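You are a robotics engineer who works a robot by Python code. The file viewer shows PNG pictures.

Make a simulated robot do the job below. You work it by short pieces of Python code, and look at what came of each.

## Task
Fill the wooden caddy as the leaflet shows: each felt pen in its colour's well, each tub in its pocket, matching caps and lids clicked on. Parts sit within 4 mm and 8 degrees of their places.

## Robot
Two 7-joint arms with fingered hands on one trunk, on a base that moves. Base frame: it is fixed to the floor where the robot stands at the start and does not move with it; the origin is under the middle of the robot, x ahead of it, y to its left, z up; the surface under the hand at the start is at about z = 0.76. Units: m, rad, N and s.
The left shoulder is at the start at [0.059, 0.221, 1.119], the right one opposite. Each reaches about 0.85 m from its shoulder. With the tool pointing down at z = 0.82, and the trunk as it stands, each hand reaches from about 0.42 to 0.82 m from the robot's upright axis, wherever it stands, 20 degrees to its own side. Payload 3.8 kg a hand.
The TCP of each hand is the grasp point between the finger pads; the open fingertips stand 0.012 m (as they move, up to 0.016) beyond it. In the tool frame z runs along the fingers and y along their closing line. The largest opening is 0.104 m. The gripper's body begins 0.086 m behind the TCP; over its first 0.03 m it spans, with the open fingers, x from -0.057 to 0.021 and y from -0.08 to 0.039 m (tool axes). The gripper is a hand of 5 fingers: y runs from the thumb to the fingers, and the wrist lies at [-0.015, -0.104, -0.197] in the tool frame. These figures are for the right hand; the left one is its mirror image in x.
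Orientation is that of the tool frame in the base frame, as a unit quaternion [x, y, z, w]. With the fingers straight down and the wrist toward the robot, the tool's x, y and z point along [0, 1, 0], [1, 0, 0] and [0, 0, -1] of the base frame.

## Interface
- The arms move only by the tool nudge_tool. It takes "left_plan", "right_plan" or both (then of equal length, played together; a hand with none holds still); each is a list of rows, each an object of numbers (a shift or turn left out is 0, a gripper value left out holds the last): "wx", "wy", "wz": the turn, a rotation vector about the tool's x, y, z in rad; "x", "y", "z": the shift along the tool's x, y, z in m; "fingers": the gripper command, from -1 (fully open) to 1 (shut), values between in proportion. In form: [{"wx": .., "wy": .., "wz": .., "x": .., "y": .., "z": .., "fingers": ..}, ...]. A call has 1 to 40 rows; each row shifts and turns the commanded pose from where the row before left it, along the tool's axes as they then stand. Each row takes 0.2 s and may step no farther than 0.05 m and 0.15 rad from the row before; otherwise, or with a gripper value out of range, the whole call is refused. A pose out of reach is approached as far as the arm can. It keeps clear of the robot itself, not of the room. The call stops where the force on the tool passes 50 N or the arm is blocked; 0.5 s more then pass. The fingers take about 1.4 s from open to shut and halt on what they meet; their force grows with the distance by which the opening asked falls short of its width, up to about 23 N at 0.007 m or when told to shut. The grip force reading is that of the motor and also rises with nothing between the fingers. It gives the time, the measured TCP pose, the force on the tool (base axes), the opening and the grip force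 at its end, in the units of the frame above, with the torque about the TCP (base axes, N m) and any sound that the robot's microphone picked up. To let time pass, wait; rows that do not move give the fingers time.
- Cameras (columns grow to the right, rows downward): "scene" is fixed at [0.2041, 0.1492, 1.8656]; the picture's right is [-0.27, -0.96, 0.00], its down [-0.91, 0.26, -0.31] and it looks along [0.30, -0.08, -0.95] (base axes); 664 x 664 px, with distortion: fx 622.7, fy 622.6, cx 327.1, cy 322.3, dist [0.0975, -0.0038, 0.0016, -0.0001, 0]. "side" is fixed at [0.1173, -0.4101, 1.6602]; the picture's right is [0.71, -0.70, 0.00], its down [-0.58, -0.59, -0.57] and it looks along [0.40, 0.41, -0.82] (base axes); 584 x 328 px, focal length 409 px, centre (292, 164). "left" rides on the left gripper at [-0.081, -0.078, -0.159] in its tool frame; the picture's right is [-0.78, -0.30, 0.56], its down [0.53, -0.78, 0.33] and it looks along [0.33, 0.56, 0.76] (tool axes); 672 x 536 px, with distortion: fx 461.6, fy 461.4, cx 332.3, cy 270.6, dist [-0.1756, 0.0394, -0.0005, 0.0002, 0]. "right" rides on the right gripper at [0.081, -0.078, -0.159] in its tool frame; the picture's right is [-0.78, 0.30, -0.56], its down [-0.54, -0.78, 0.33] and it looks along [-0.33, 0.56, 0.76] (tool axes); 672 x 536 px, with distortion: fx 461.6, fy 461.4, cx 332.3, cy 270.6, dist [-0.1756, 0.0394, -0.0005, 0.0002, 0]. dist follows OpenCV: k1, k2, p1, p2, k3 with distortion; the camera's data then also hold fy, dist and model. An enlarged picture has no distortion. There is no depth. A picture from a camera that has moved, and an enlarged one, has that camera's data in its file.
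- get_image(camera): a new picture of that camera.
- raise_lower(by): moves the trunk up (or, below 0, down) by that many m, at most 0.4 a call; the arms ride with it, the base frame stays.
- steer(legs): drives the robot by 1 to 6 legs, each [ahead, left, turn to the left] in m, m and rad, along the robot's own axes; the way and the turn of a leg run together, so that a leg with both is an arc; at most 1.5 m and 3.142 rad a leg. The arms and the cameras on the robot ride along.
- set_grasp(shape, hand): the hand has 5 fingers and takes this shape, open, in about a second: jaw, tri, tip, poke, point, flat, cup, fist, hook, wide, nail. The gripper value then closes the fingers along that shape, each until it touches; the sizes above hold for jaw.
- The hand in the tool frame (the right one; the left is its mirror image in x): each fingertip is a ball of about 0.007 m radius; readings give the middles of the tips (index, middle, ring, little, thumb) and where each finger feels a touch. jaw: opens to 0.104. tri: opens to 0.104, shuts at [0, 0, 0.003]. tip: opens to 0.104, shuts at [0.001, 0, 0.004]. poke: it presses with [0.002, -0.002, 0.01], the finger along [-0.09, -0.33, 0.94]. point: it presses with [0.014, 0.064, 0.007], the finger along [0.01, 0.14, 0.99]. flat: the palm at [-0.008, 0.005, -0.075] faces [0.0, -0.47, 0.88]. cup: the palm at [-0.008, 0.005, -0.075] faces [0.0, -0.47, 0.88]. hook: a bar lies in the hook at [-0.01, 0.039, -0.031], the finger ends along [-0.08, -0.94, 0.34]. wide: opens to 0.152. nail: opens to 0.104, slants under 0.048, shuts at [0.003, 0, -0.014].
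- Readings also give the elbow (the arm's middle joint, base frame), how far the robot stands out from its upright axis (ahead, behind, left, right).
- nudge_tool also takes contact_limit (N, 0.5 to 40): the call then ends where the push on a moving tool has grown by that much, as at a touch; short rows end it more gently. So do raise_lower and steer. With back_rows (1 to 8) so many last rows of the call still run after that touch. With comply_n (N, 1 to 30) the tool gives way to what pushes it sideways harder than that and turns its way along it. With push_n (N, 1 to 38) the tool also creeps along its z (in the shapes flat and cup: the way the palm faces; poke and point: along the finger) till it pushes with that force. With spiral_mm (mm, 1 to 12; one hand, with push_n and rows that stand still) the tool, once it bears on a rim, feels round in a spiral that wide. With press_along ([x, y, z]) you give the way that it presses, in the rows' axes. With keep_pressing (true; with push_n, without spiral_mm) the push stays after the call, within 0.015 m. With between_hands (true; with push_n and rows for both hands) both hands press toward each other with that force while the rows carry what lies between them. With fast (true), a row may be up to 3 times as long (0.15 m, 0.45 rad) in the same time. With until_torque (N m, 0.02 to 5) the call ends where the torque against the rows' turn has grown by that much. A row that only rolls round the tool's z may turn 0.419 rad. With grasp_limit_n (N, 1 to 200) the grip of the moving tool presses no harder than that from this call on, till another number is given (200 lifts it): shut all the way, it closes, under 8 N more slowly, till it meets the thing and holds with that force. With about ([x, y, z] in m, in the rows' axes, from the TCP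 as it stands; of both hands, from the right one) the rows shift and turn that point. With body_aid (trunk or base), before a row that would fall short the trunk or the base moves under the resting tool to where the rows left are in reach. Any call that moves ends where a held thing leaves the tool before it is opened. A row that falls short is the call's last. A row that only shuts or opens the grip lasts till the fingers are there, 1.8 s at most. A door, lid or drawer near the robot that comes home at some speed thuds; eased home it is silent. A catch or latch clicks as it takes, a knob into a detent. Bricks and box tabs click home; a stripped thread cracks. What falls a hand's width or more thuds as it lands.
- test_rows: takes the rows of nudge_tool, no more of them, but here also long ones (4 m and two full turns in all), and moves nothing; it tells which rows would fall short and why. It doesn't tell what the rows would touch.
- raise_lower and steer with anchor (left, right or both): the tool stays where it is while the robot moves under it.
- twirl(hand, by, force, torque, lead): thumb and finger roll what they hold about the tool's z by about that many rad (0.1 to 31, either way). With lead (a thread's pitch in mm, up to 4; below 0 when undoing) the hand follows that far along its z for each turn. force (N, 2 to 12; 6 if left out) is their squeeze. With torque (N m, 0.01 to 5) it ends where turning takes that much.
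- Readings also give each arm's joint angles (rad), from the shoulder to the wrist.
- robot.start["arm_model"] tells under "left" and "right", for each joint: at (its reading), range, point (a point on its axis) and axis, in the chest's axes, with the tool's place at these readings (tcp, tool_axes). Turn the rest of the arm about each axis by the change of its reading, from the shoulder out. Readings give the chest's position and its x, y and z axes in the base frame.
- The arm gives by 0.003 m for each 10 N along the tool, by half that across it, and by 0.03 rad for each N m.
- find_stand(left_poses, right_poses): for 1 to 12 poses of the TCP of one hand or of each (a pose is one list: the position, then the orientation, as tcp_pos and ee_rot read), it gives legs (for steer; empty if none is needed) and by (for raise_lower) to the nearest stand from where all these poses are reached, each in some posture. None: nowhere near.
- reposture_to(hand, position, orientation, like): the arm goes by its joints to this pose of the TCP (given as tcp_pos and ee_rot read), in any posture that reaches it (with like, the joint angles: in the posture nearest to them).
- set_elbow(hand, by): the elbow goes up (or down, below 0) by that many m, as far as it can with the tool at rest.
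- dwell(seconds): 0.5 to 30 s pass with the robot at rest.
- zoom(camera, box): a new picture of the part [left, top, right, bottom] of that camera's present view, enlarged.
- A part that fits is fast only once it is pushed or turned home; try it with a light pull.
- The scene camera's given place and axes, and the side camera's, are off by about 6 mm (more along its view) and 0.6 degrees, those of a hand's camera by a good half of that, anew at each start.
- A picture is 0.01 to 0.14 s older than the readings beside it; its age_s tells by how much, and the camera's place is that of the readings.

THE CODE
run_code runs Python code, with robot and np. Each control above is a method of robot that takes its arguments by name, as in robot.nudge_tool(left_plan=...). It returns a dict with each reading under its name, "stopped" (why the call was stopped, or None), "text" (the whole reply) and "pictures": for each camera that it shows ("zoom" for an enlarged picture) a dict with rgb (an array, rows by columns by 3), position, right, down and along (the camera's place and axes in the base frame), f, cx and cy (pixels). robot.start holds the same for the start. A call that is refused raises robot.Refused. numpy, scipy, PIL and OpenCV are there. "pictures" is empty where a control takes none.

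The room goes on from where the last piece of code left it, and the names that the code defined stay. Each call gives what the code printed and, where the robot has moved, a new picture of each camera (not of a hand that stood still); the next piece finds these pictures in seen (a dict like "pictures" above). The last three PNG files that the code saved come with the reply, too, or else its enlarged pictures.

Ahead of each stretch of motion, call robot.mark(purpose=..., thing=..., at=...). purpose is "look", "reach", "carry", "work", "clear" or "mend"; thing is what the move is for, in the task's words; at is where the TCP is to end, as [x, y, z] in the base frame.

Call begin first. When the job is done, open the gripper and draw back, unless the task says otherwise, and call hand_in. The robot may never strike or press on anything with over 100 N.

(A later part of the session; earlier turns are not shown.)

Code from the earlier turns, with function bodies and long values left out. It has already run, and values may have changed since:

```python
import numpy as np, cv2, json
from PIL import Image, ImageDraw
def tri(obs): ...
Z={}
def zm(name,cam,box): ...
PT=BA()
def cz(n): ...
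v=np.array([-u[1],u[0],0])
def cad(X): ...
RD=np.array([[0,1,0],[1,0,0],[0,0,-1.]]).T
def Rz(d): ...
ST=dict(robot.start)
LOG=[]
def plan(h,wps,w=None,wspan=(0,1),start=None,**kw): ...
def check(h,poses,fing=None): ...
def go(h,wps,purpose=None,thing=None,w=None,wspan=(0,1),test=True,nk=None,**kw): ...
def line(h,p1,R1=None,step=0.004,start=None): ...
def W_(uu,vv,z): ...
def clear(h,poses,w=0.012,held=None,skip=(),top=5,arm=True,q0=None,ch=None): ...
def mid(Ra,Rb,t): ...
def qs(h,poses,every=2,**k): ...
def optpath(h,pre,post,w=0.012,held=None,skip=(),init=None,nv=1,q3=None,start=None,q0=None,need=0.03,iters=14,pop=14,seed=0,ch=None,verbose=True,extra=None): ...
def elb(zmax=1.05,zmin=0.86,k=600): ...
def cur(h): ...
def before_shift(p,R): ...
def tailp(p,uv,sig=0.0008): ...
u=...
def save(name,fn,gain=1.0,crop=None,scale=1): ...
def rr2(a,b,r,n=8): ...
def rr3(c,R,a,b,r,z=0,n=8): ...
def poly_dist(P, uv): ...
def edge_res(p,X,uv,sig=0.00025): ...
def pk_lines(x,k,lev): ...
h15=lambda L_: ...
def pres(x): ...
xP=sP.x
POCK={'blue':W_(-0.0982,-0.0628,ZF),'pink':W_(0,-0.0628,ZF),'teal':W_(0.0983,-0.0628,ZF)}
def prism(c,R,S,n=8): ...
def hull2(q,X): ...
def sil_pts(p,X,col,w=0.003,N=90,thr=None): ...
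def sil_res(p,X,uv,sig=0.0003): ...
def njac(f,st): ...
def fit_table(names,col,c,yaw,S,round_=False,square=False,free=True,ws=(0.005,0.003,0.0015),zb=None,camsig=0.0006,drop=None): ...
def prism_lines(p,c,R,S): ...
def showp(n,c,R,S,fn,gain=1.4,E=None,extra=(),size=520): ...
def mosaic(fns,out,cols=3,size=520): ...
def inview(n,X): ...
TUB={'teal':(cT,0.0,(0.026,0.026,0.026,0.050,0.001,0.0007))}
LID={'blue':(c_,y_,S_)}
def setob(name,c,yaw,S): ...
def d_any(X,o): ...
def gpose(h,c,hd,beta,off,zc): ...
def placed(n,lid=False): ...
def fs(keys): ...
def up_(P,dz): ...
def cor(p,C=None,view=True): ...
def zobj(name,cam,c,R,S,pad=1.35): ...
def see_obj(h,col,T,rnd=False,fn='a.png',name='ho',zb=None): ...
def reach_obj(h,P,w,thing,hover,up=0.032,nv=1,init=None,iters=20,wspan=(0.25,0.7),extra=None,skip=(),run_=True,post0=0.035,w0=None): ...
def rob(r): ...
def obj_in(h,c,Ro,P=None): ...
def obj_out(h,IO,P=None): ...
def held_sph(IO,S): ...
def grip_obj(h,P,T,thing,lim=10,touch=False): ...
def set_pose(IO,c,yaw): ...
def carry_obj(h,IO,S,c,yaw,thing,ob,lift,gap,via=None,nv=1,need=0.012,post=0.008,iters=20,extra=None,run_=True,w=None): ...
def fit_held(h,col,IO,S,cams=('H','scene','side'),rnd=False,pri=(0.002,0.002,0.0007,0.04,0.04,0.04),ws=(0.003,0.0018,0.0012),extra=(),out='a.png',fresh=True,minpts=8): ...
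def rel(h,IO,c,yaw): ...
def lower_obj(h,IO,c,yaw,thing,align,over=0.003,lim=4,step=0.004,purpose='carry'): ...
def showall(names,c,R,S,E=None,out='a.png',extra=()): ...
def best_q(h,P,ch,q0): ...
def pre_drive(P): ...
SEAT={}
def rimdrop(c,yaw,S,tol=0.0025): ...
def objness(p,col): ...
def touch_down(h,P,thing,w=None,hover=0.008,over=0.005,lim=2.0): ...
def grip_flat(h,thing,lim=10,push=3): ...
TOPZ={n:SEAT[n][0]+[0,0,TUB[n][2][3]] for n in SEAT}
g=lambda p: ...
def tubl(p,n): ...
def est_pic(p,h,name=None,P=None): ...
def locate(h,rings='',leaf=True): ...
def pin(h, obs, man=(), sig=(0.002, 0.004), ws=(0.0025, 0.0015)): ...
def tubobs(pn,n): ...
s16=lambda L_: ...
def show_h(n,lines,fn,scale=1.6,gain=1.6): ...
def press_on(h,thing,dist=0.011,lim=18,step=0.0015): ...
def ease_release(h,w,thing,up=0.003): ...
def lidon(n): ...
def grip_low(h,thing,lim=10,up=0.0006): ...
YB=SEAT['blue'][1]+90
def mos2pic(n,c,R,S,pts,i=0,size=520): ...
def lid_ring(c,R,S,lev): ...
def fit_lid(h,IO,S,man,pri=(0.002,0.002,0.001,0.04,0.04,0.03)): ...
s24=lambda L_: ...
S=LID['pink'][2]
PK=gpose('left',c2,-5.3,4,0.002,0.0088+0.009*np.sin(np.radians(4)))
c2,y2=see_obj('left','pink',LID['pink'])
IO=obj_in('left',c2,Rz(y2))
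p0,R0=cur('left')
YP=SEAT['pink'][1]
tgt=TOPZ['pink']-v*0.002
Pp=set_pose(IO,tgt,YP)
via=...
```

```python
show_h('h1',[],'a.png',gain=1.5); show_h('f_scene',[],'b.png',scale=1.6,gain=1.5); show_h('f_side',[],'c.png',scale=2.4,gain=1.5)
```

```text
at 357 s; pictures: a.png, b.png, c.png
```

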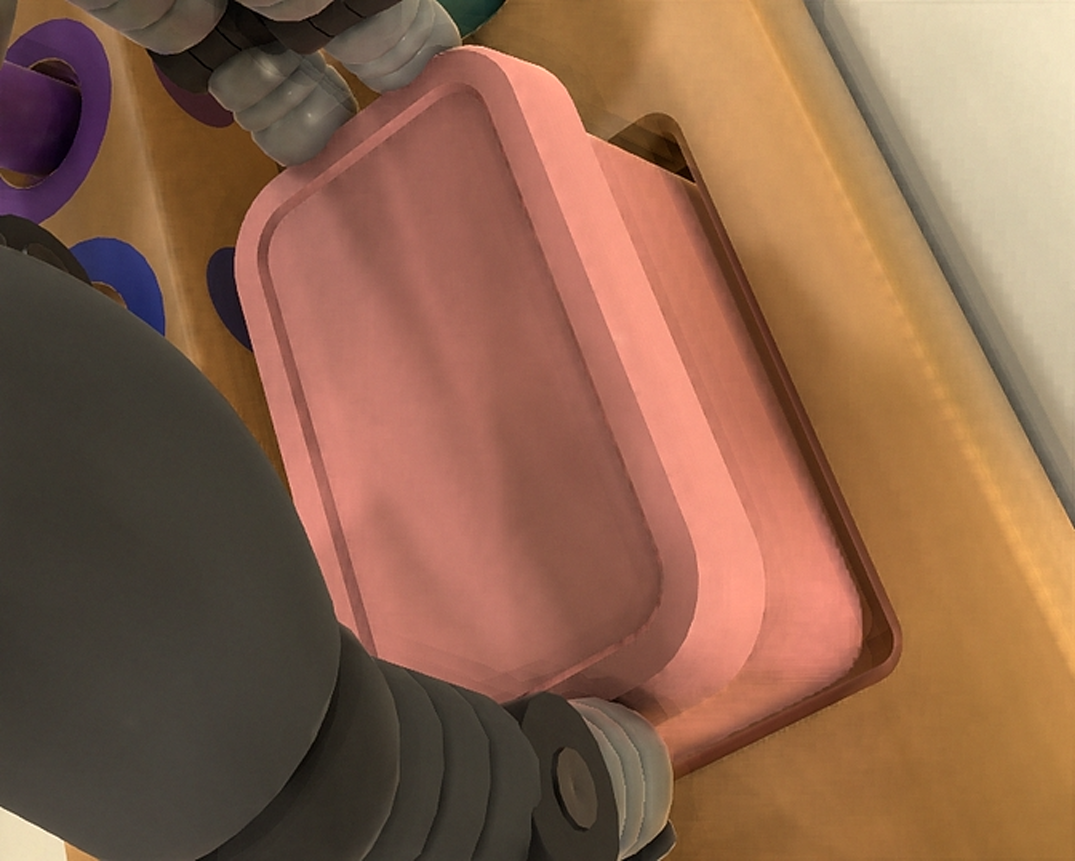

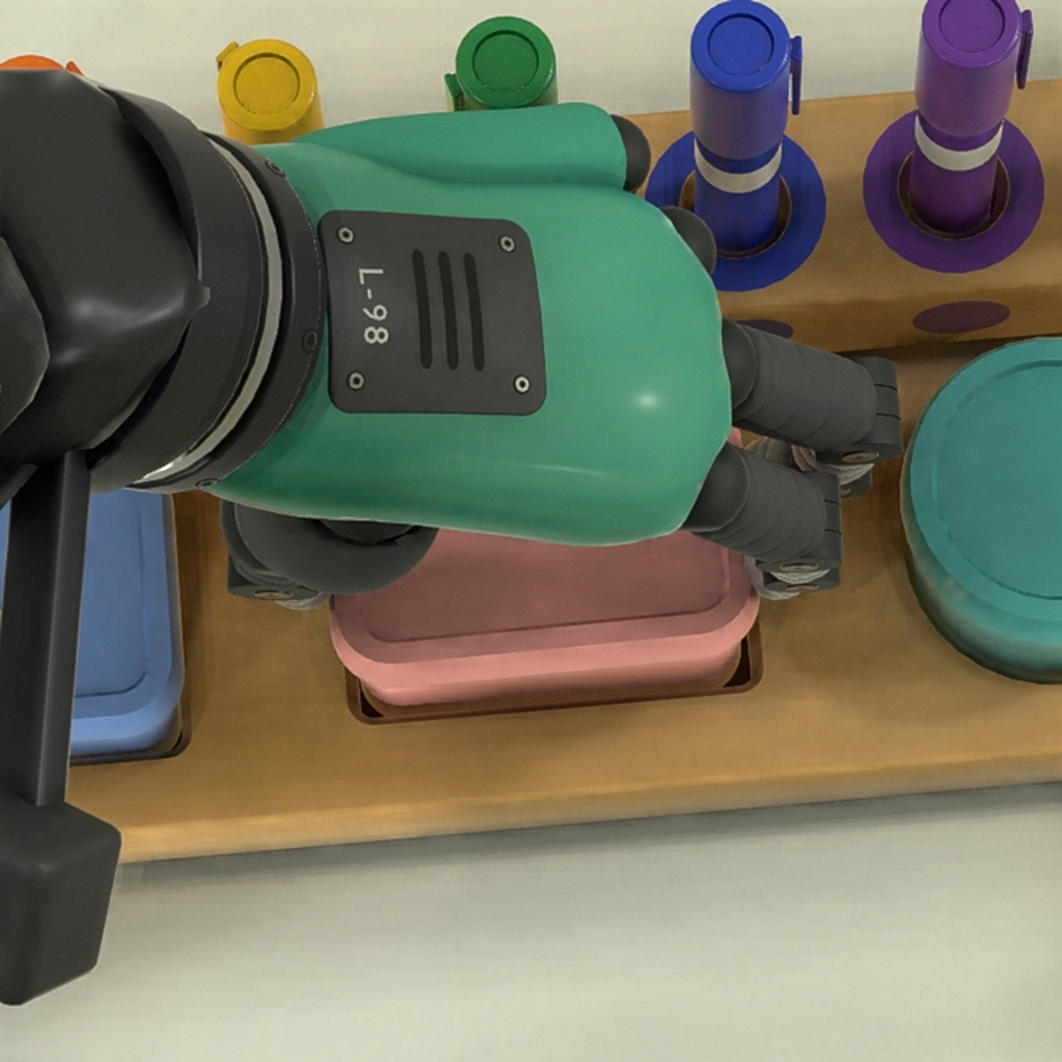

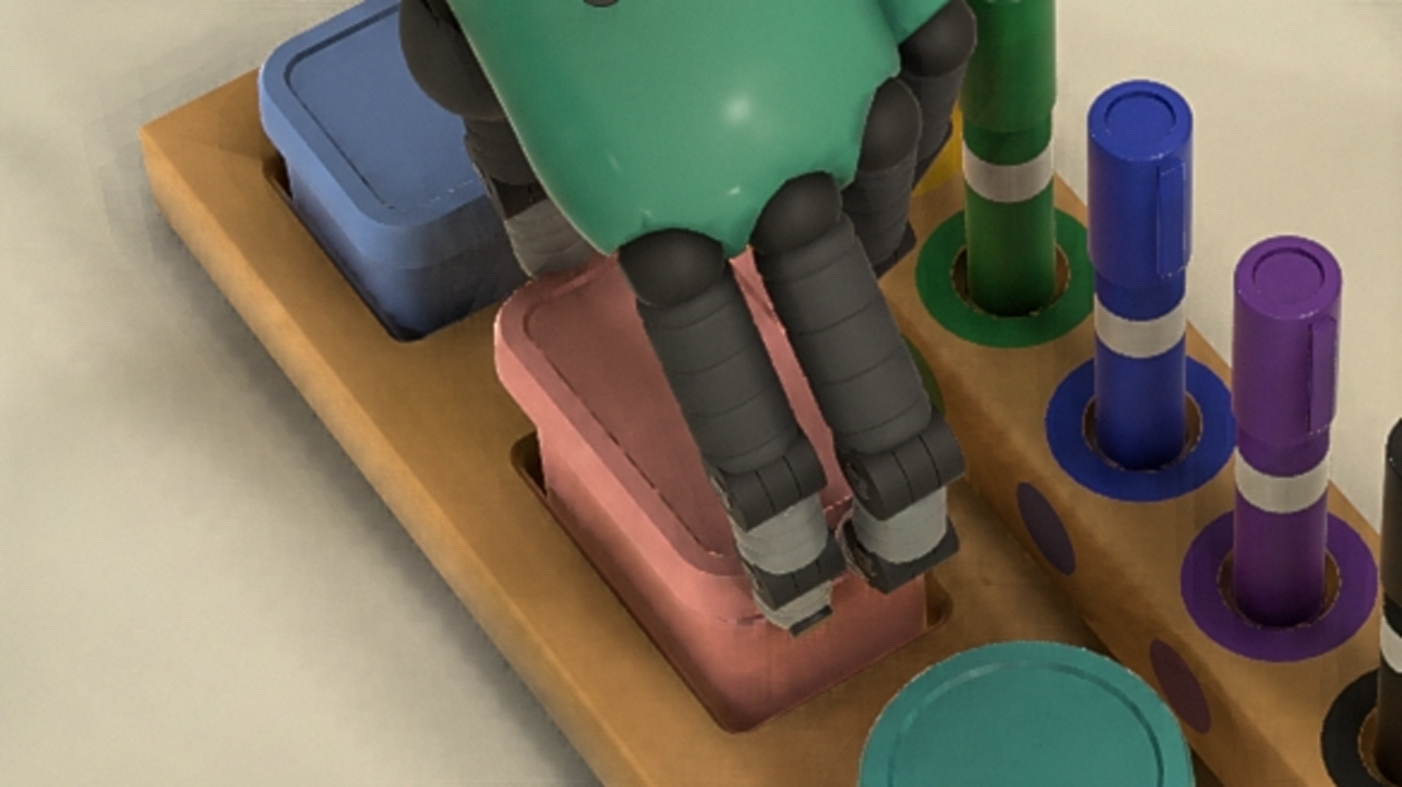

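```python
man=[('h1',tubobs('h1','pink')[2],s16([(595,136),(630,153),(665,169)]),True),('h1',pk_lines(xP,1,'o'),s16([(620,131),(655,113),(675,121),(700,172),(775,345),(850,510),(898,620),(902,645),(888,676),(790,724),(690,772)]),False)]
pin('left',[],man)
mH=[('h1','top',s16([(490,57),(512,88),(570,225),(640,395),(690,530),(699,585),(688,640),(660,678),(625,697)])),('h1','sil',s16([(275,178),(245,215),(235,260),(250,340),(280,460),(370,105),(465,45),(520,58),(555,75),(580,115)])),('h1','bot',s16([(610,190),(680,350),(750,520),(765,580),(758,640),(730,685)]))]
mS=[('f_scene','top',s16([(400,662),(550,648),(700,634),(350,645)])),('f_scene','sil',s16([(331,610),(336,650),(355,675),(759,605),(750,630)])),('f_side','sil',s24([(495,330),(496,370),(512,396),(530,420),(510,297)])),('f_side','top',s24([(570,415),(620,478),(680,555),(715,573)])),('f_side','bot',s24([(715,619),(740,621)]))]
IO=fit_lid('left',IO,S,mH+mS); rel('left',IO,TOPZ['pink'],YP); c_,R_=obj_out('left',IO)
show_h('h1',prism_lines(Z['h1'],c_,R_,S)+tubl(Z['h1'],'pink')[:1]+[pk_lines(xP,1,'o')],'a.png',gain=1.3)
showall(['f_scene','f_side'],c_,R_,S,out='c.png')
```

```text
pinned: mm [-0.8 -0.2 -0.5] deg [-0.03  0.02  0.06] [] rms 0.71
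   lid fit mm [ 0.1  0.2 -1. ] deg [0.1 1.1 0.5] res [-0.4 -0.9 -0.2  0.4 -0.9 -1.1 -0.5  0.5 -0.1 -0.2  0.7  0.3  0.2  0.9 -0.7 -0.7  0.6  0.8  0.6  0.6  1.1  0.7  0.   0.6  1.3 -0.9 -0.8 -0.6 -0.8 -0.8 -0.
 -0.   1.   1.  -0.9  0.5  0.4  0.8 -1.1 -0.9 -0.7 -0.2 -0.1  0.9  1. ]
   rel. to place: u,v,z mm [-0.5 -3.1  6.7] tilt u,v, yaw deg [-1.2 -0.1  0.7]
at 357 s; pictures: a.png, c.png
```

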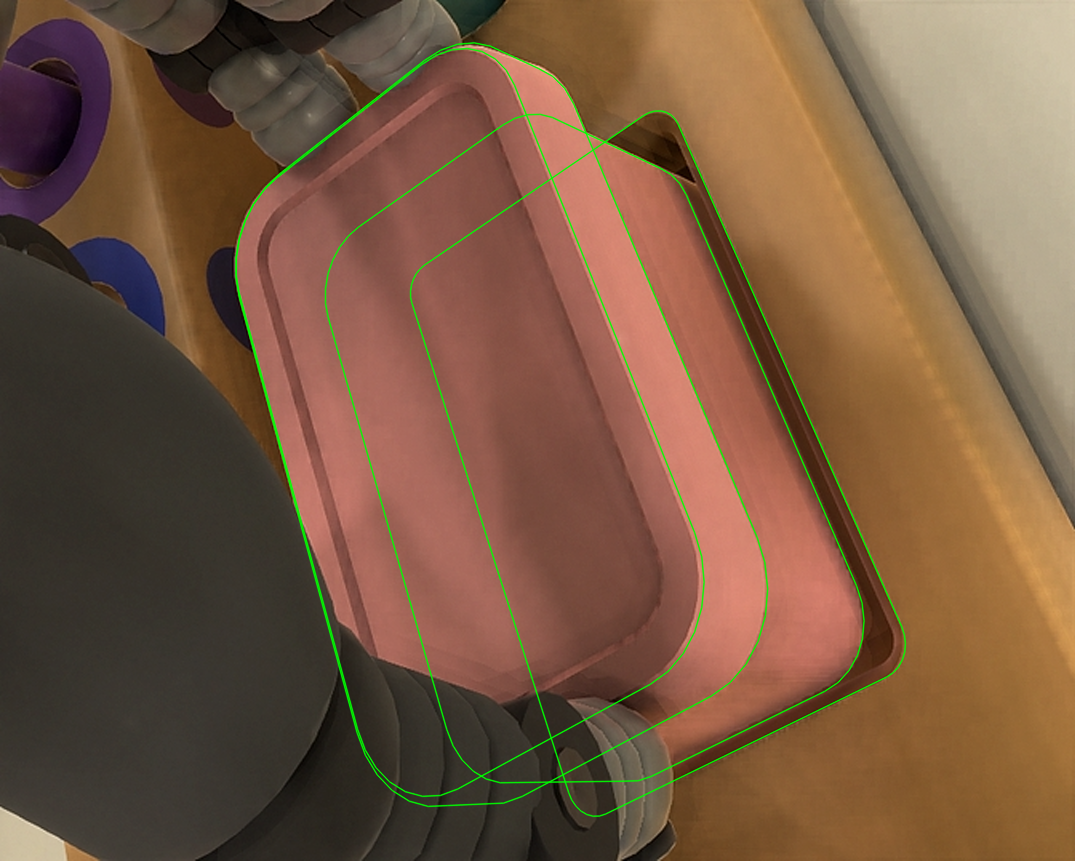

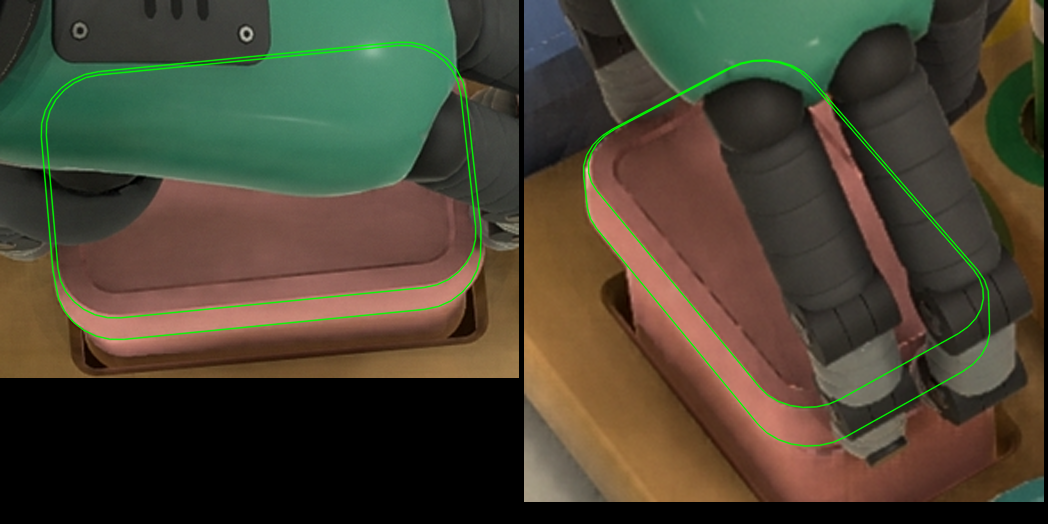

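```python
tgt=TOPZ['pink']+u*0.0003-v*0.0005
P=set_pose(IO,tgt-[0,0,0.013],YP); ps=line('left',P[0],P[1],0.005)
if check('left',ps) and clear('left',ps,w=0.079,skip=('pinktub',))>0.002:
    r=lower_obj('left',IO,tgt-[0,0,0.005],YP,'pink lid',0.0075,over=0.004,lim=5,step=0.002)
    dep=TOPZ['pink'][2]-obj_out('left',IO)[0][2]; print('depth mm',round(dep*1000,1),'heard' in r['text'])
    if dep>0.0035 and 'heard' not in r['text']:
        r=press_on('left','pink lid',dist=0.010,lim=20)
    rel('left',IO,TOPZ['pink'],YP)
    c_,R_=obj_out('left',IO)
    zobj('h1','left',c_-[0,0,0.02],R_,(S[0],S[1],S[2],0.032,0,0),pad=1.1); show_h('h1',[],'a.png',gain=1.5)
    for cam in ('scene','side'): zobj('f_'+cam,cam,c_,R_,S)
    showall(['f_scene','f_side'],TOPZ['pink']-[0,0,0.009],Rz(YP),S,out='c.png')
```

```text
4 rows; every row is in reach | model: err 0.0001 margin 0.43 min elbow z 0.887 min wrist z 1.009 q end [ 0.65  0.45 -0.78  2.07  0.93 -1.4  -0.47]
   clear mm: ['penG-curl 9 @3', 'deck-fing 10 @3', 'deck-thumb 11 @3', 'penG-palm 12 @3', 'penB-curl 13 @3']
t 359.3 stop None left p [0.5069, 0.0936, 0.8167] F [0.1, 0.7, 3.3] T [0.03, -0.01, -0.04] w 0.0752 g 10.0 q [0.66, 0.445, -0.775, 2.077, 0.941, -1.408, -0.464] el [0.4111, 0.4809, 0.8894]
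   > left_touch: [[-0.008, 0.0396, 0.0041], [0.0094, 0.0401, 0.0046], -, -, [0.0004, -0.0388, 0.004]]
   > left joints allow a turn about the tool's z of: [3.142, -2.094]
   est-aim mm [0.5 0.2 0.7] deg [-0.1  -0.12  0.03]
   rel. to place: u,v,z mm [-0.3  0.5 -3.3] tilt u,v, yaw deg [ 0.1 -0.1  0. ]
depth mm 8.3 False
t 361.0 stop None left p [0.505, 0.0918, 0.8132] F [-0.7, 3.1, 15.1] T [0.14, -0.04, 0.05] w 0.0735 g 9.3 q [0.653, 0.443, -0.782, 2.07, 0.93, -1.393, -0.471] el [0.407, 0.48, 0.8868]
   > left_touch: [[-0.009, 0.0388, 0.0044], [0.0101, 0.0391, 0.0043], -, -, [0.0005, -0.0402, 0.003]]
   > left joints allow a turn about the tool's z of: [3.142, -2.269]
   > heard: snap
   est-aim mm [-1.2 -1.5  7.4] deg [-0.57 -0.31 -0.11]
   rel. to place: u,v,z mm [  1.8  -0.9 -10.8] tilt u,v, yaw deg [ 0.5 -0.6 -0.1]
at 361 s; pictures: scene, left, side, a.png, c.png
```

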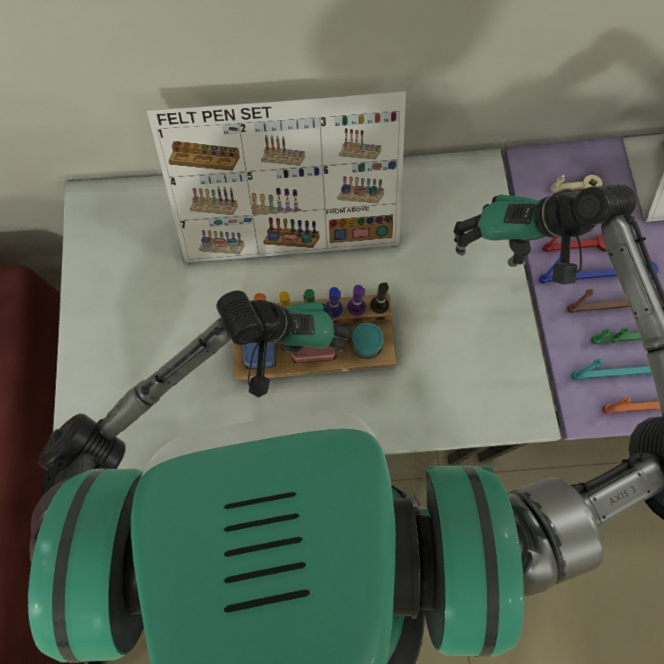

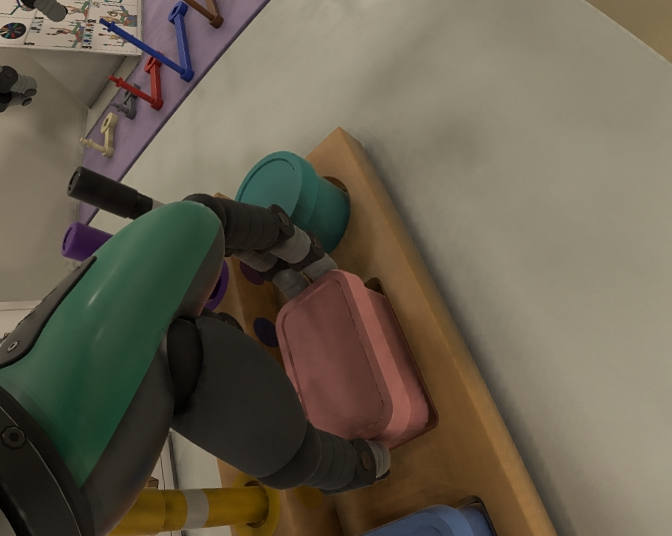

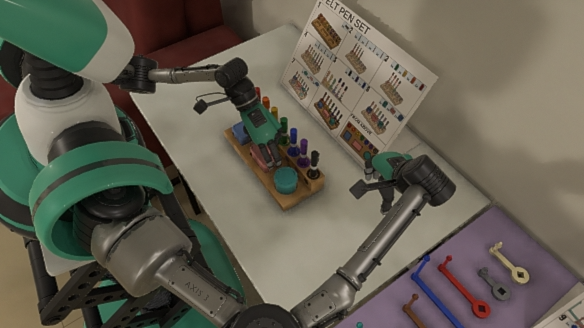

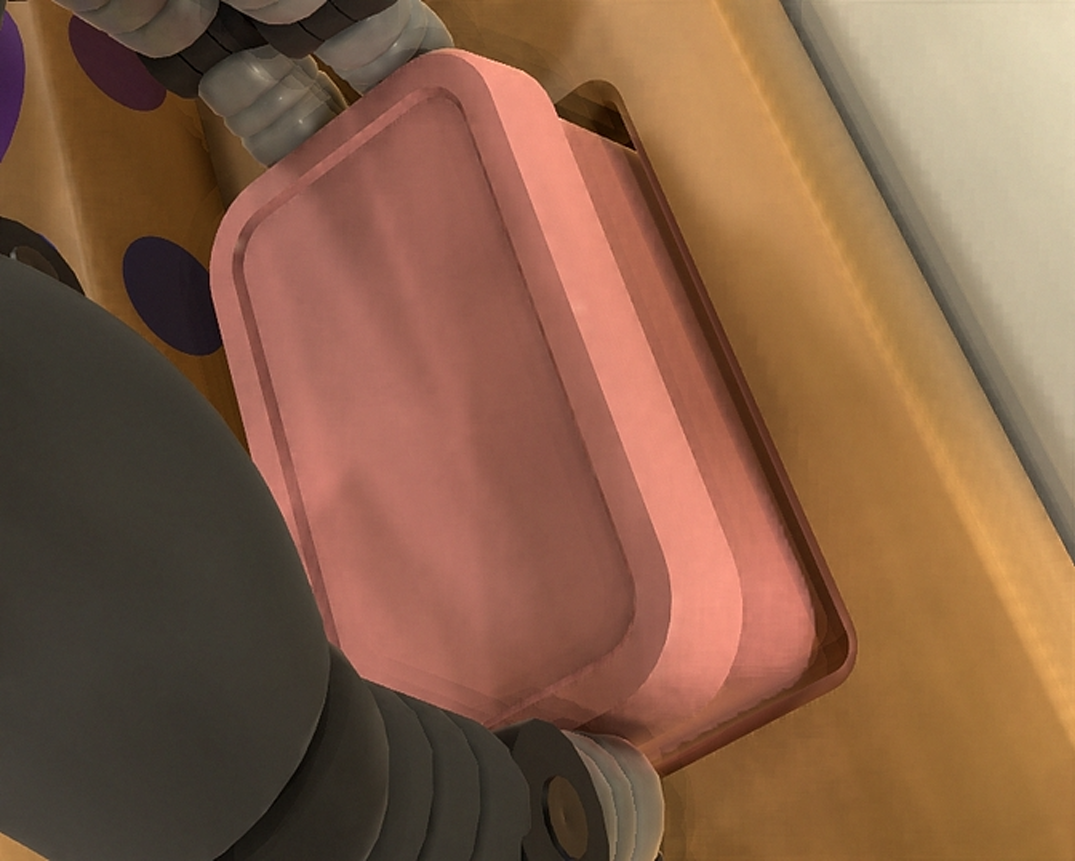

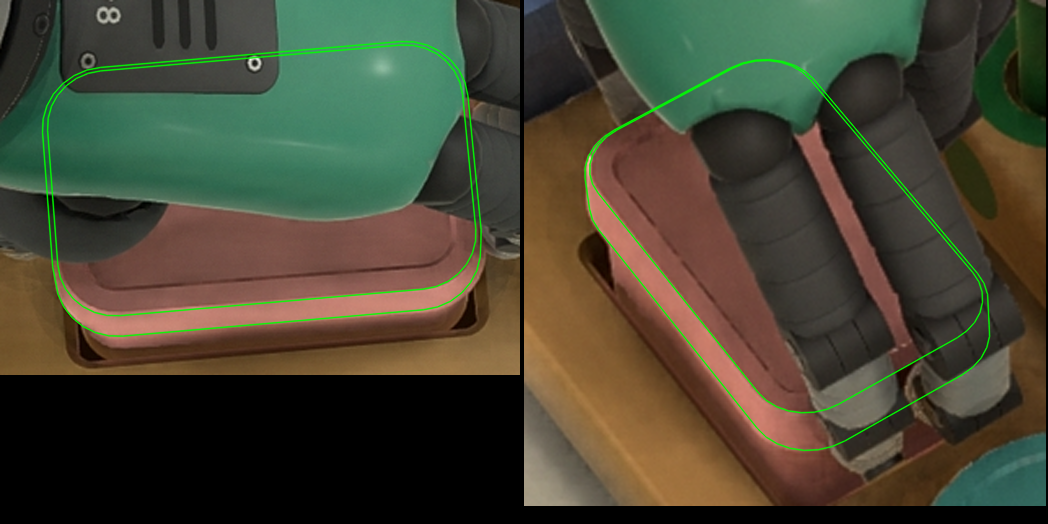

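```python
ease_release('left',0.090,'pink lid',up=0.005); SEAT['pink']=(SEAT['pink'][0]+u*0.0008,SEAT['pink'][1]); TOPZ['pink']=TOPZ['pink']+u*0.0008; lidon('pink')
p0,R0=cur('left'); PW=(np.array([0.58,0.37,0.93]),Rz(-70)@RD)
wps=optpath('left',[(p0+[0,0,0.027],R0)],[PW],w=0.089,nv=2,iters=20,extra=elb(1.08,0.9),need=0.025,init=[(W_(-0.04,-0.088,0.875),R0),(W_(-0.17,-0.08,0.915),mid(R0,PW[1],0.6))])
poses,fi=plan('left',wps); ok=check('left',poses); c=clear('left',poses,w=0.089); qs('left',poses,5)
if ok and c>0.0015:
    go('left',wps,'clear','pink lid',test=False)
    zm('F_scene','scene',[215,250,415,410]); zm('F_side','side',[190,75,350,220]); save('F_scene','a.png',1.4,scale=1.5); save('F_side','b.png',1.4,scale=2.2)
```

```text
t 362.7 stop None left p [0.507, 0.092, 0.8109] F [-1.0, -0.4, 0.2] T [-0.03, 0.01, 0.0] w 0.0874 g 0.0 q [0.653, 0.447, -0.782, 2.066, 0.935, -1.396, -0.473] el [0.407, 0.48, 0.8868]
   > left joints allow a turn about the tool's z of: [3.142, -2.094]
   cost 16.0 via [[0.505, 0.141, 0.904], [0.523, 0.222, 0.92]]
12 rows; every row is in reach | model: err 0.0000 margin 0.20 min elbow z 0.890 min wrist z 1.020 q end [ 0.22  0.89  0.27  2.25  1.45 -1.62 -0.41]
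   clear mm: ['pinklid-thumb 4 @0', 'pinklid-fing 6 @0', 'pinktub-thumb 7 @0', 'pinktub-fing 9 @0', 'penG-curl 9 @0']
     0 [ 0.67  0.44 -0.78  2.08  0.94 -1.42 -0.46] el [0.41 0.48 0.89] e 0.0000
     5 [ 0.65  0.65 -0.38  2.29  1.28 -1.66 -0.29] el [0.41 0.54 0.92] e 0.0000
     10 [ 0.24  0.89  0.24  2.26  1.45 -1.62 -0.4 ] el [0.34 0.63 0.94] e 0.0000
     11 [ 0.22  0.89  0.27  2.25  1.45 -1.62 -0.41] el [0.33 0.63 0.94] e 0.0000
t 365.6 stop None left p [0.5822, 0.3707, 0.9291] F [-0.8, 0.2, -0.1] T [-0.02, 0.03, -0.02] w 0.0874 g 0.0 q [0.244, 0.859, 0.258, 2.238, 1.428, -1.646, -0.421] el [0.3383, 0.6244, 0.9378]
   > left joints allow a turn about the tool's z of: [2.967, -0.698]
   est-aim mm [ 1.8  0.6 -0.7] deg [ 0.    0.   -0.15]
at 366 s; pictures: scene, left, side, a.png, b.png
```

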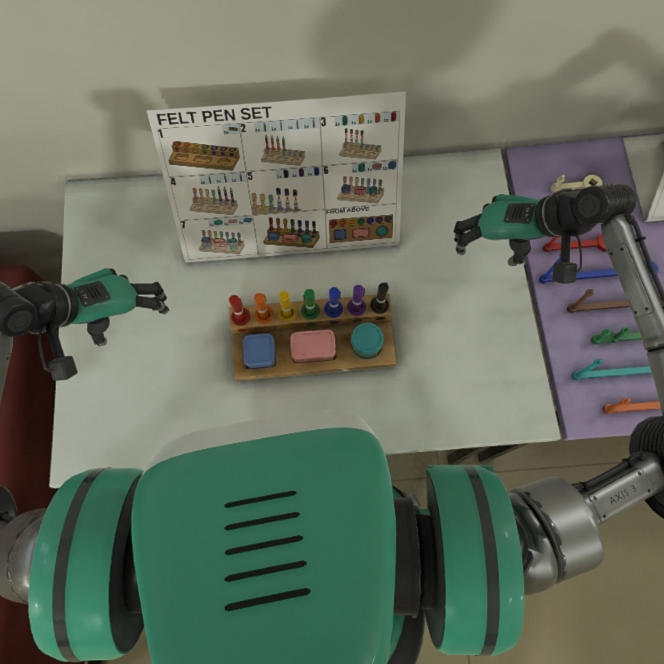

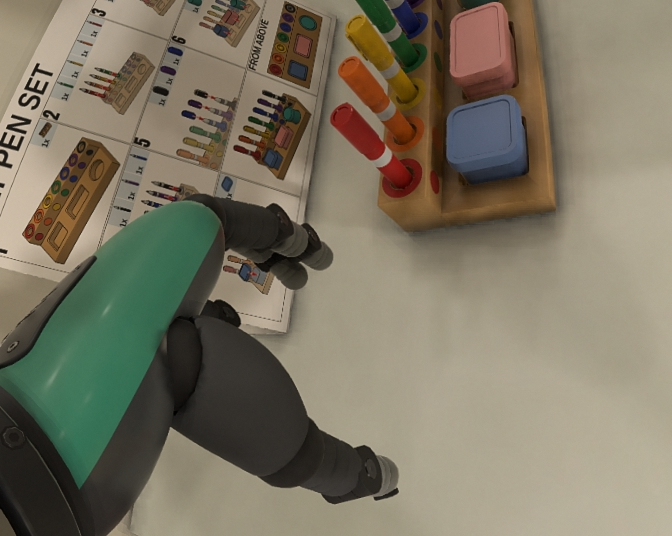

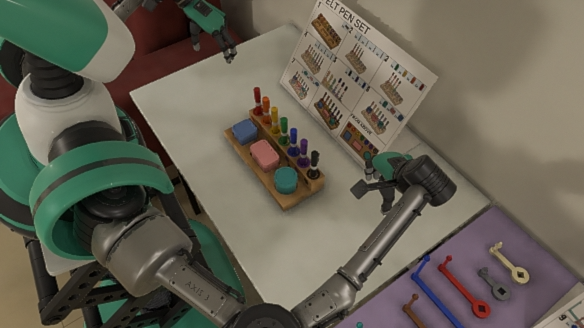

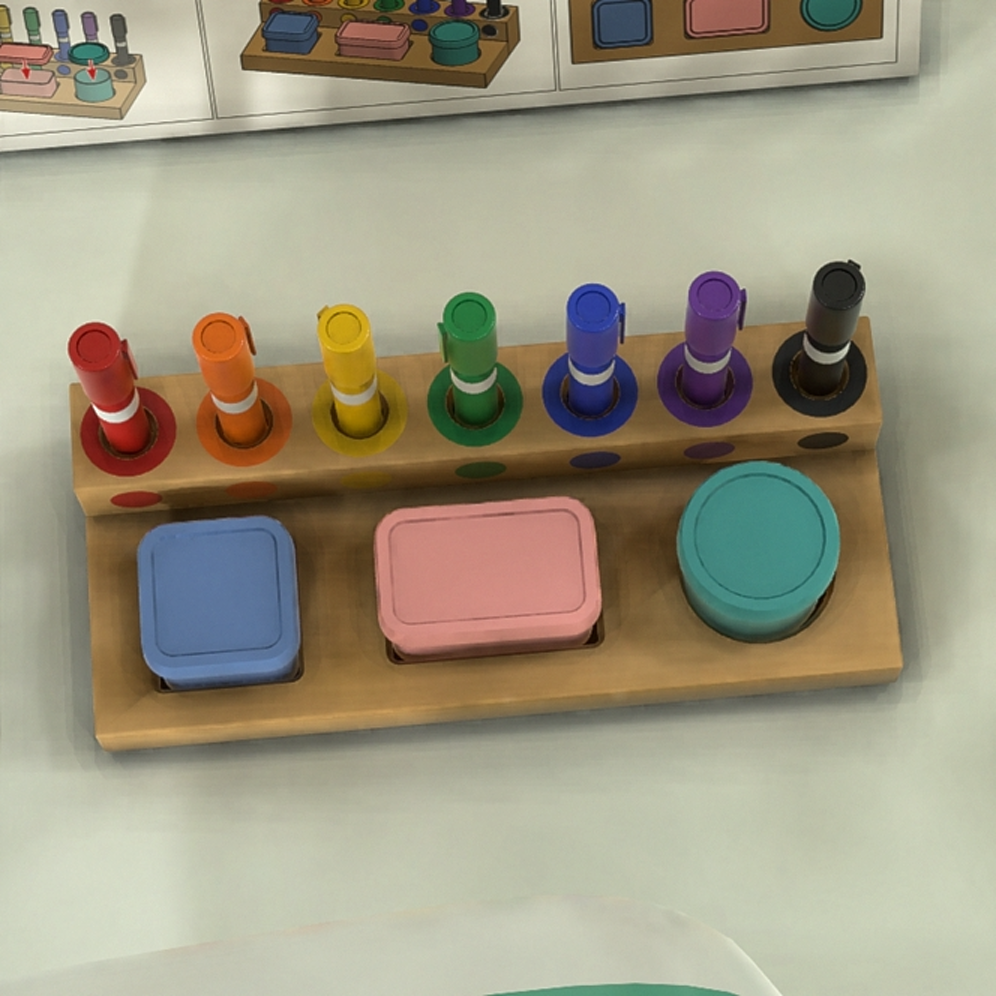

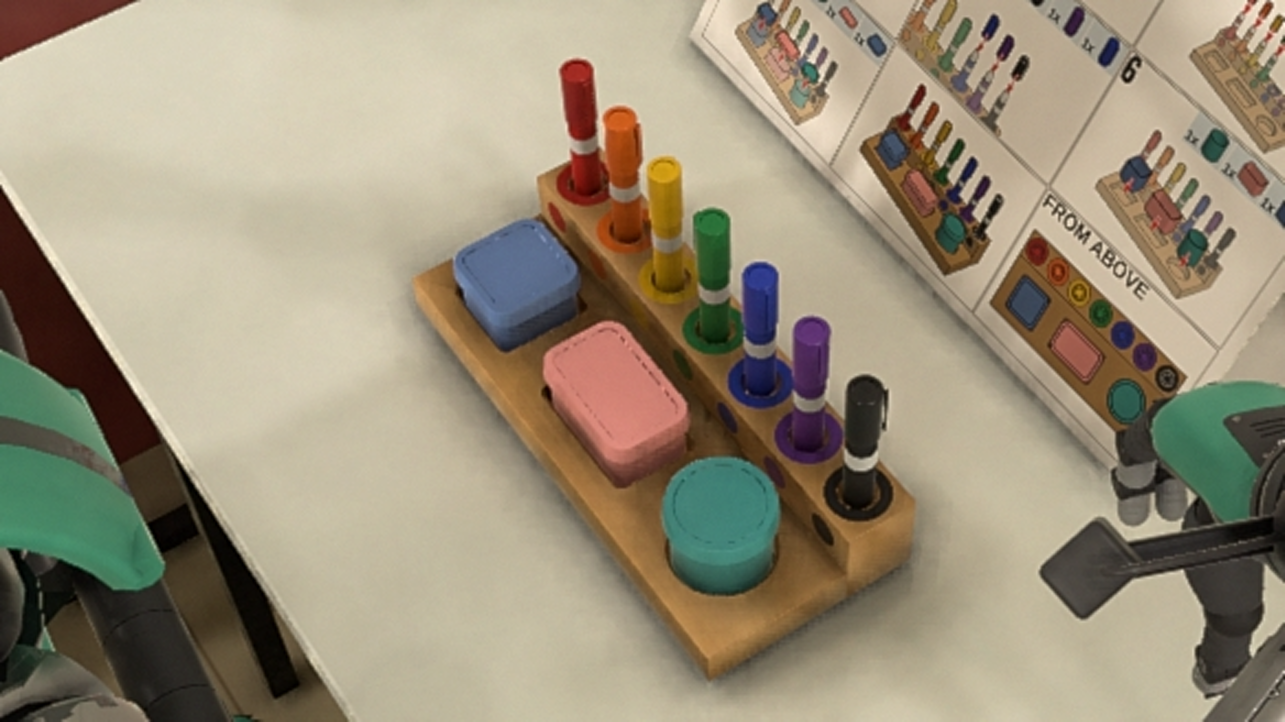

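```python
zm('LF1','right',[315,115,415,215]); zm('LF2','right',[305,30,405,125]); zm('LF3','scene',[255,195,400,260])
save('LF1','a.png',1.5,scale=1.5); save('LF2','b.png',1.5,scale=1.5); save('LF3','c.png',1.3,scale=1.6)
```

```text
at 366 s; pictures: a.png, b.png, c.png
```

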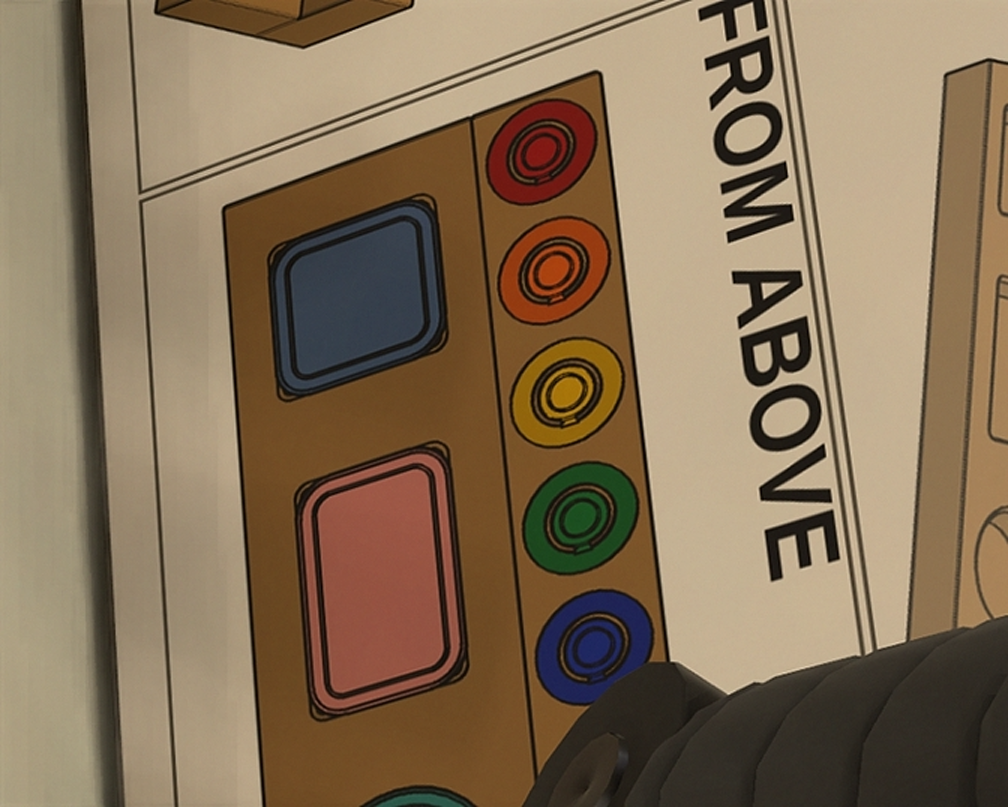

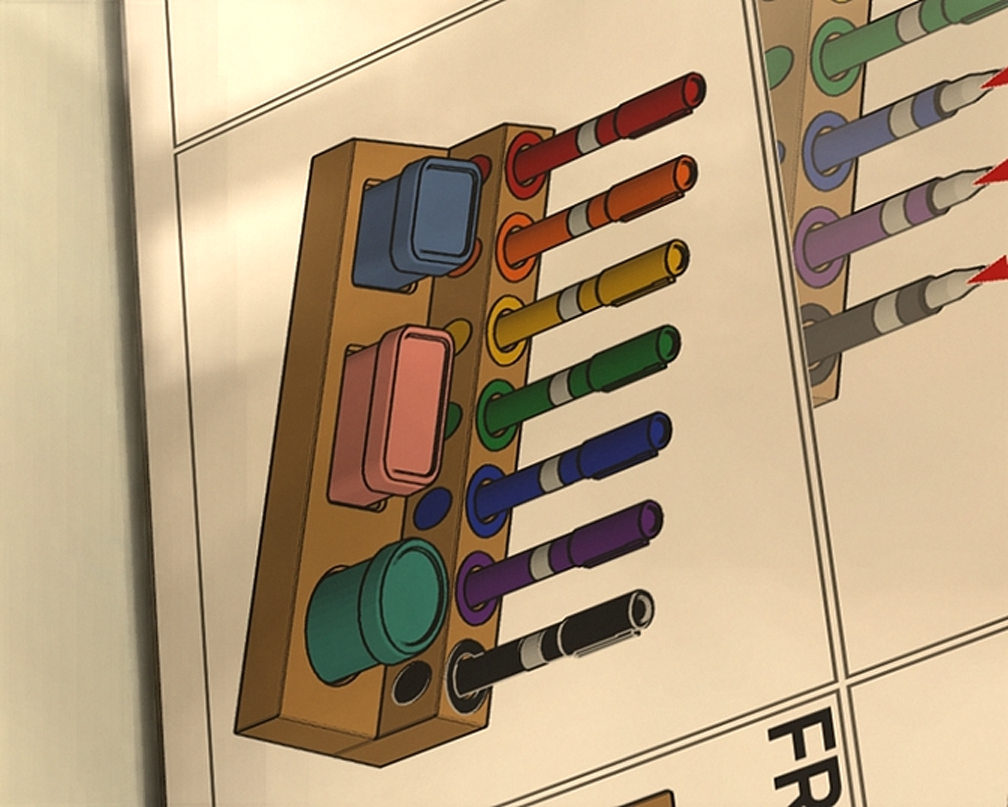

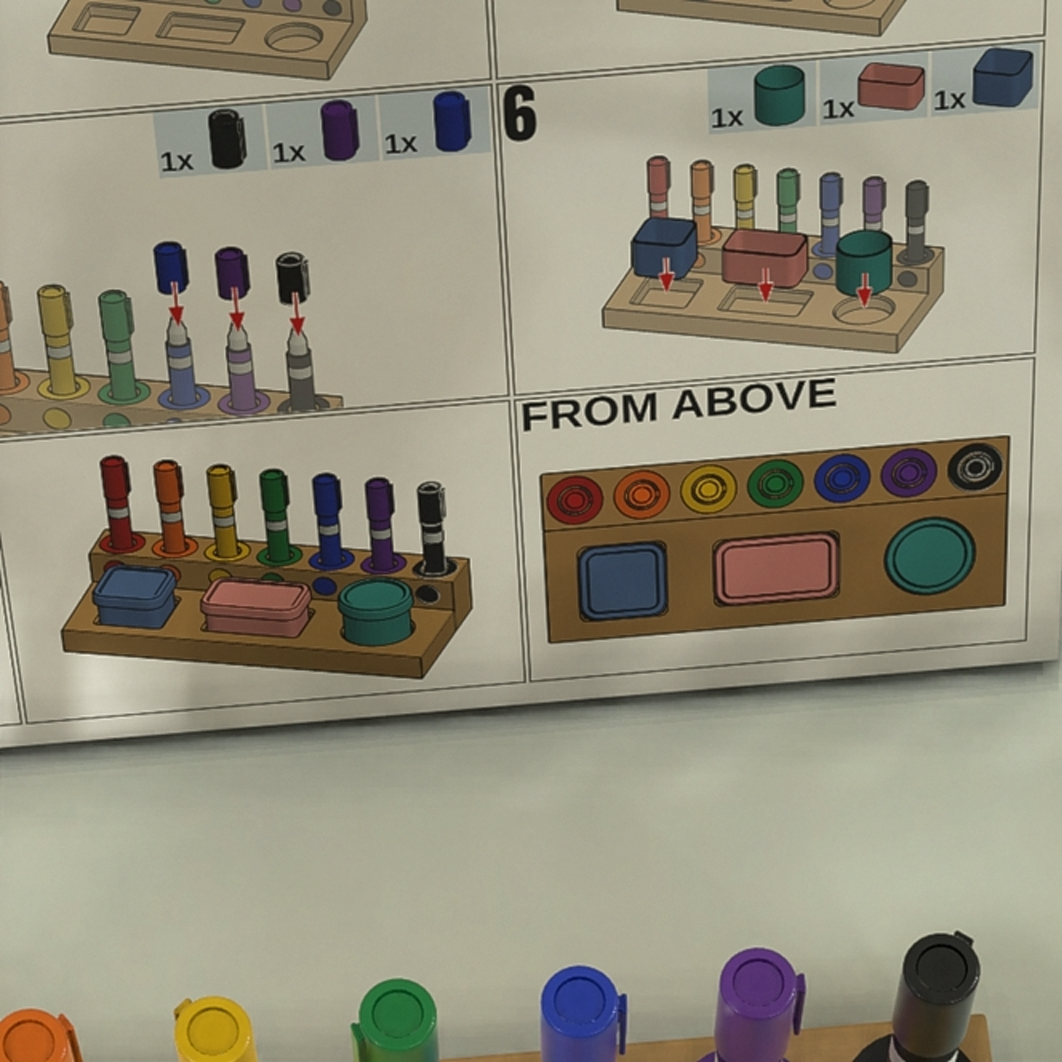

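```python
topS={'R':(93,345),'O':(217,335),'Y':(344,328),'G':(469,315),'B':(593,306),'P':(714,293),'K':(838,285)}
topD={'R':(576,71),'O':(620,118),'Y':(664,168),'G':(711,220),'B':(760,275),'P':(812,330),'K':(864,388)}
for n in topS:
    a_=(np.array(topS[n])+0.5)/1.5-0.5; b_=(np.array(topD[n])+0.5)/2.2-0.5
    X,e=tri([(cz('F_scene'),a_),(cz('F_side'),b_)]); d_=cad(X)-cad(PT['w'+n]); print(n,'cap top u,v mm',(d_[:2]*1000).round(1),'height over well %.1f'%(d_[2]*1000),'tilt %.1f deg'%np.degrees(np.hypot(d_[0],d_[1])/0.135),e)
rows=[]
for n in ('blue','pink','teal'):
    S_=LID[n][2]; yaw={'blue':YB,'pink':YP,'teal':0}[n]; c0=POCK[n]+[0,0,TUB[n][2][3]-0.009]; nm=[]
    for cam in ('scene','side'): zobj('E_%s_%s'%(n,cam),cam,c0,Rz(yaw),S_); nm.append('E_%s_%s'%(n,cam))
    IOf=obj_in('right',c0,Rz(yaw))
    for cam in ('scene','side'): Z['f_'+cam]=Z['E_%s_%s'%(n,cam)]
    IOf=fit_held('right',n,IOf,S_,cams=('scene','side'),rnd=(n=='teal'),fresh=False,pri=(0.003,0.003,0.003,0.1,0.1,0.1),out='/tmp/e_%s.bmp'%n,ws=(0.002,0.0014,0.001)); print(n,end=''); rel('right',IOf,c0,yaw)
ims=[np.array(Image.open('/tmp/e_%s.bmp'%n)) for n in ('blue','pink','teal')]; Image.fromarray(np.concatenate(ims,0)).resize((700,1050)).save('a.png')
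print([ (L_.get('time_s'),[l for l in L_['text'].split('\n') if l.startswith('heard')]) for L_ in LOG if 'heard' in L_.get('text','')])
```

```text
R cap top u,v mm [-0.9  1.1] height over well 84.5 tilt 0.6 deg [0.6, 0.6]
O cap top u,v mm [-1.   1.1] height over well 84.7 tilt 0.6 deg [0.3, 0.3]
Y cap top u,v mm [-0.1 -0.5] height over well 86.0 tilt 0.2 deg [0.0, 0.0]
G cap top u,v mm [ 0.1 -0.3] height over well 86.5 tilt 0.1 deg [0.4, 0.4]
B cap top u,v mm [ 0.1 -0.4] height over well 85.7 tilt 0.2 deg [0.4, 0.4]
P cap top u,v mm [-0.7  0.8] height over well 85.1 tilt 0.4 deg [0.4, 0.4]
K cap top u,v mm [-0.7 -0.3] height over well 86.1 tilt 0.3 deg [0.2, 0.2]
   held fit: shift mm [-1.2 -0.6  1.4] deg [-0.  -0.4  0.1] [('f_scene', 71, 66, [-0.1, 0.0]), ('f_side', 60, 55, [0.1, 0.1])]
blue   rel. to place: u,v,z mm [ 0.7 -1.   1.4] tilt u,v, yaw deg [0.4 0.  0.1]
   held fit: shift mm [0.3 0.7 1.2] deg [ 0.7 -0.5 -0.4] [('f_scene', 65, 60, [-0.2, 0.0]), ('f_side', 55, 50, [0.1, 0.1])]
pink   rel. to place: u,v,z mm [-0.9  0.3  1.2] tilt u,v, yaw deg [ 0.3  0.7 -0.4]
   held fit: shift mm [-0.2  1.4  0.8] deg [ 1.4 -2.2 -0. ] [('f_scene', 72, 58, [-0.2, -0.1]), ('f_side', 66, 54, [0.0, 0.2])]
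teal   rel. to place: u,v,z mm [-1.6 -0.1  0.8] tilt u,v, yaw deg [ 2.   1.8 -0. ]
[(101.2, ['heard: snap']), (119.9, ['heard: snap']), (135.6, ['heard: snap']), (151.5, ['heard: snap']), (229.1, ['heard: snap']), (242.4, ['heard: snap']), (255.6, ['heard: snap']), (322.1, ['heard: snap']), (343.0, ['heard: snap']), (361.0, ['heard: snap'])]
at 366 s; pictures: a.png
```

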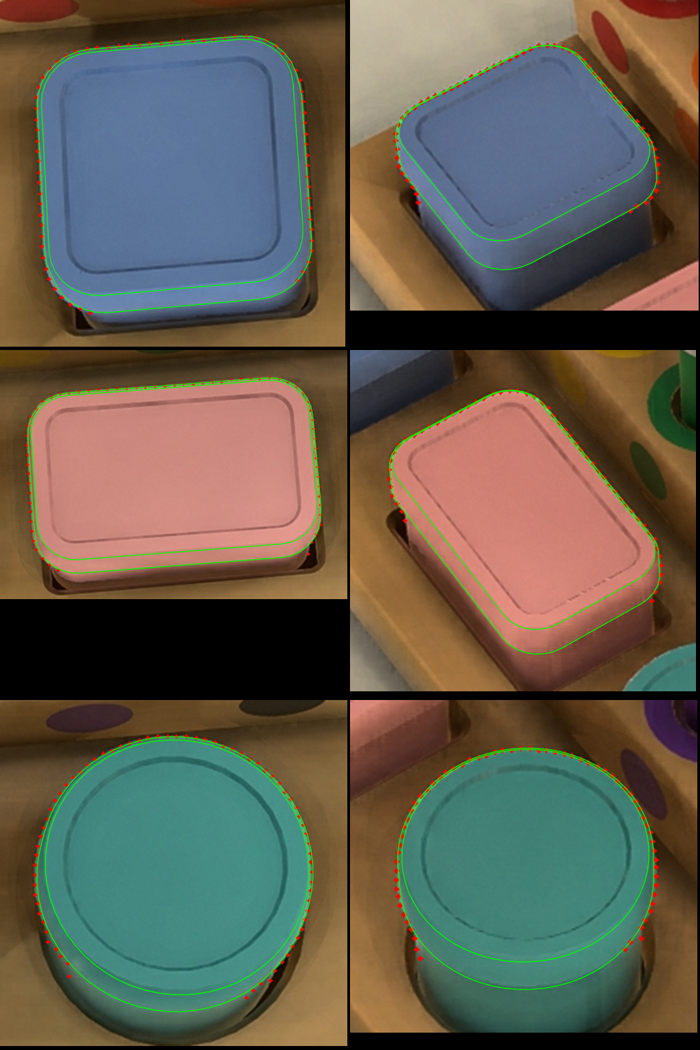

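Request:
hand_in()

```text
Handed in.
```

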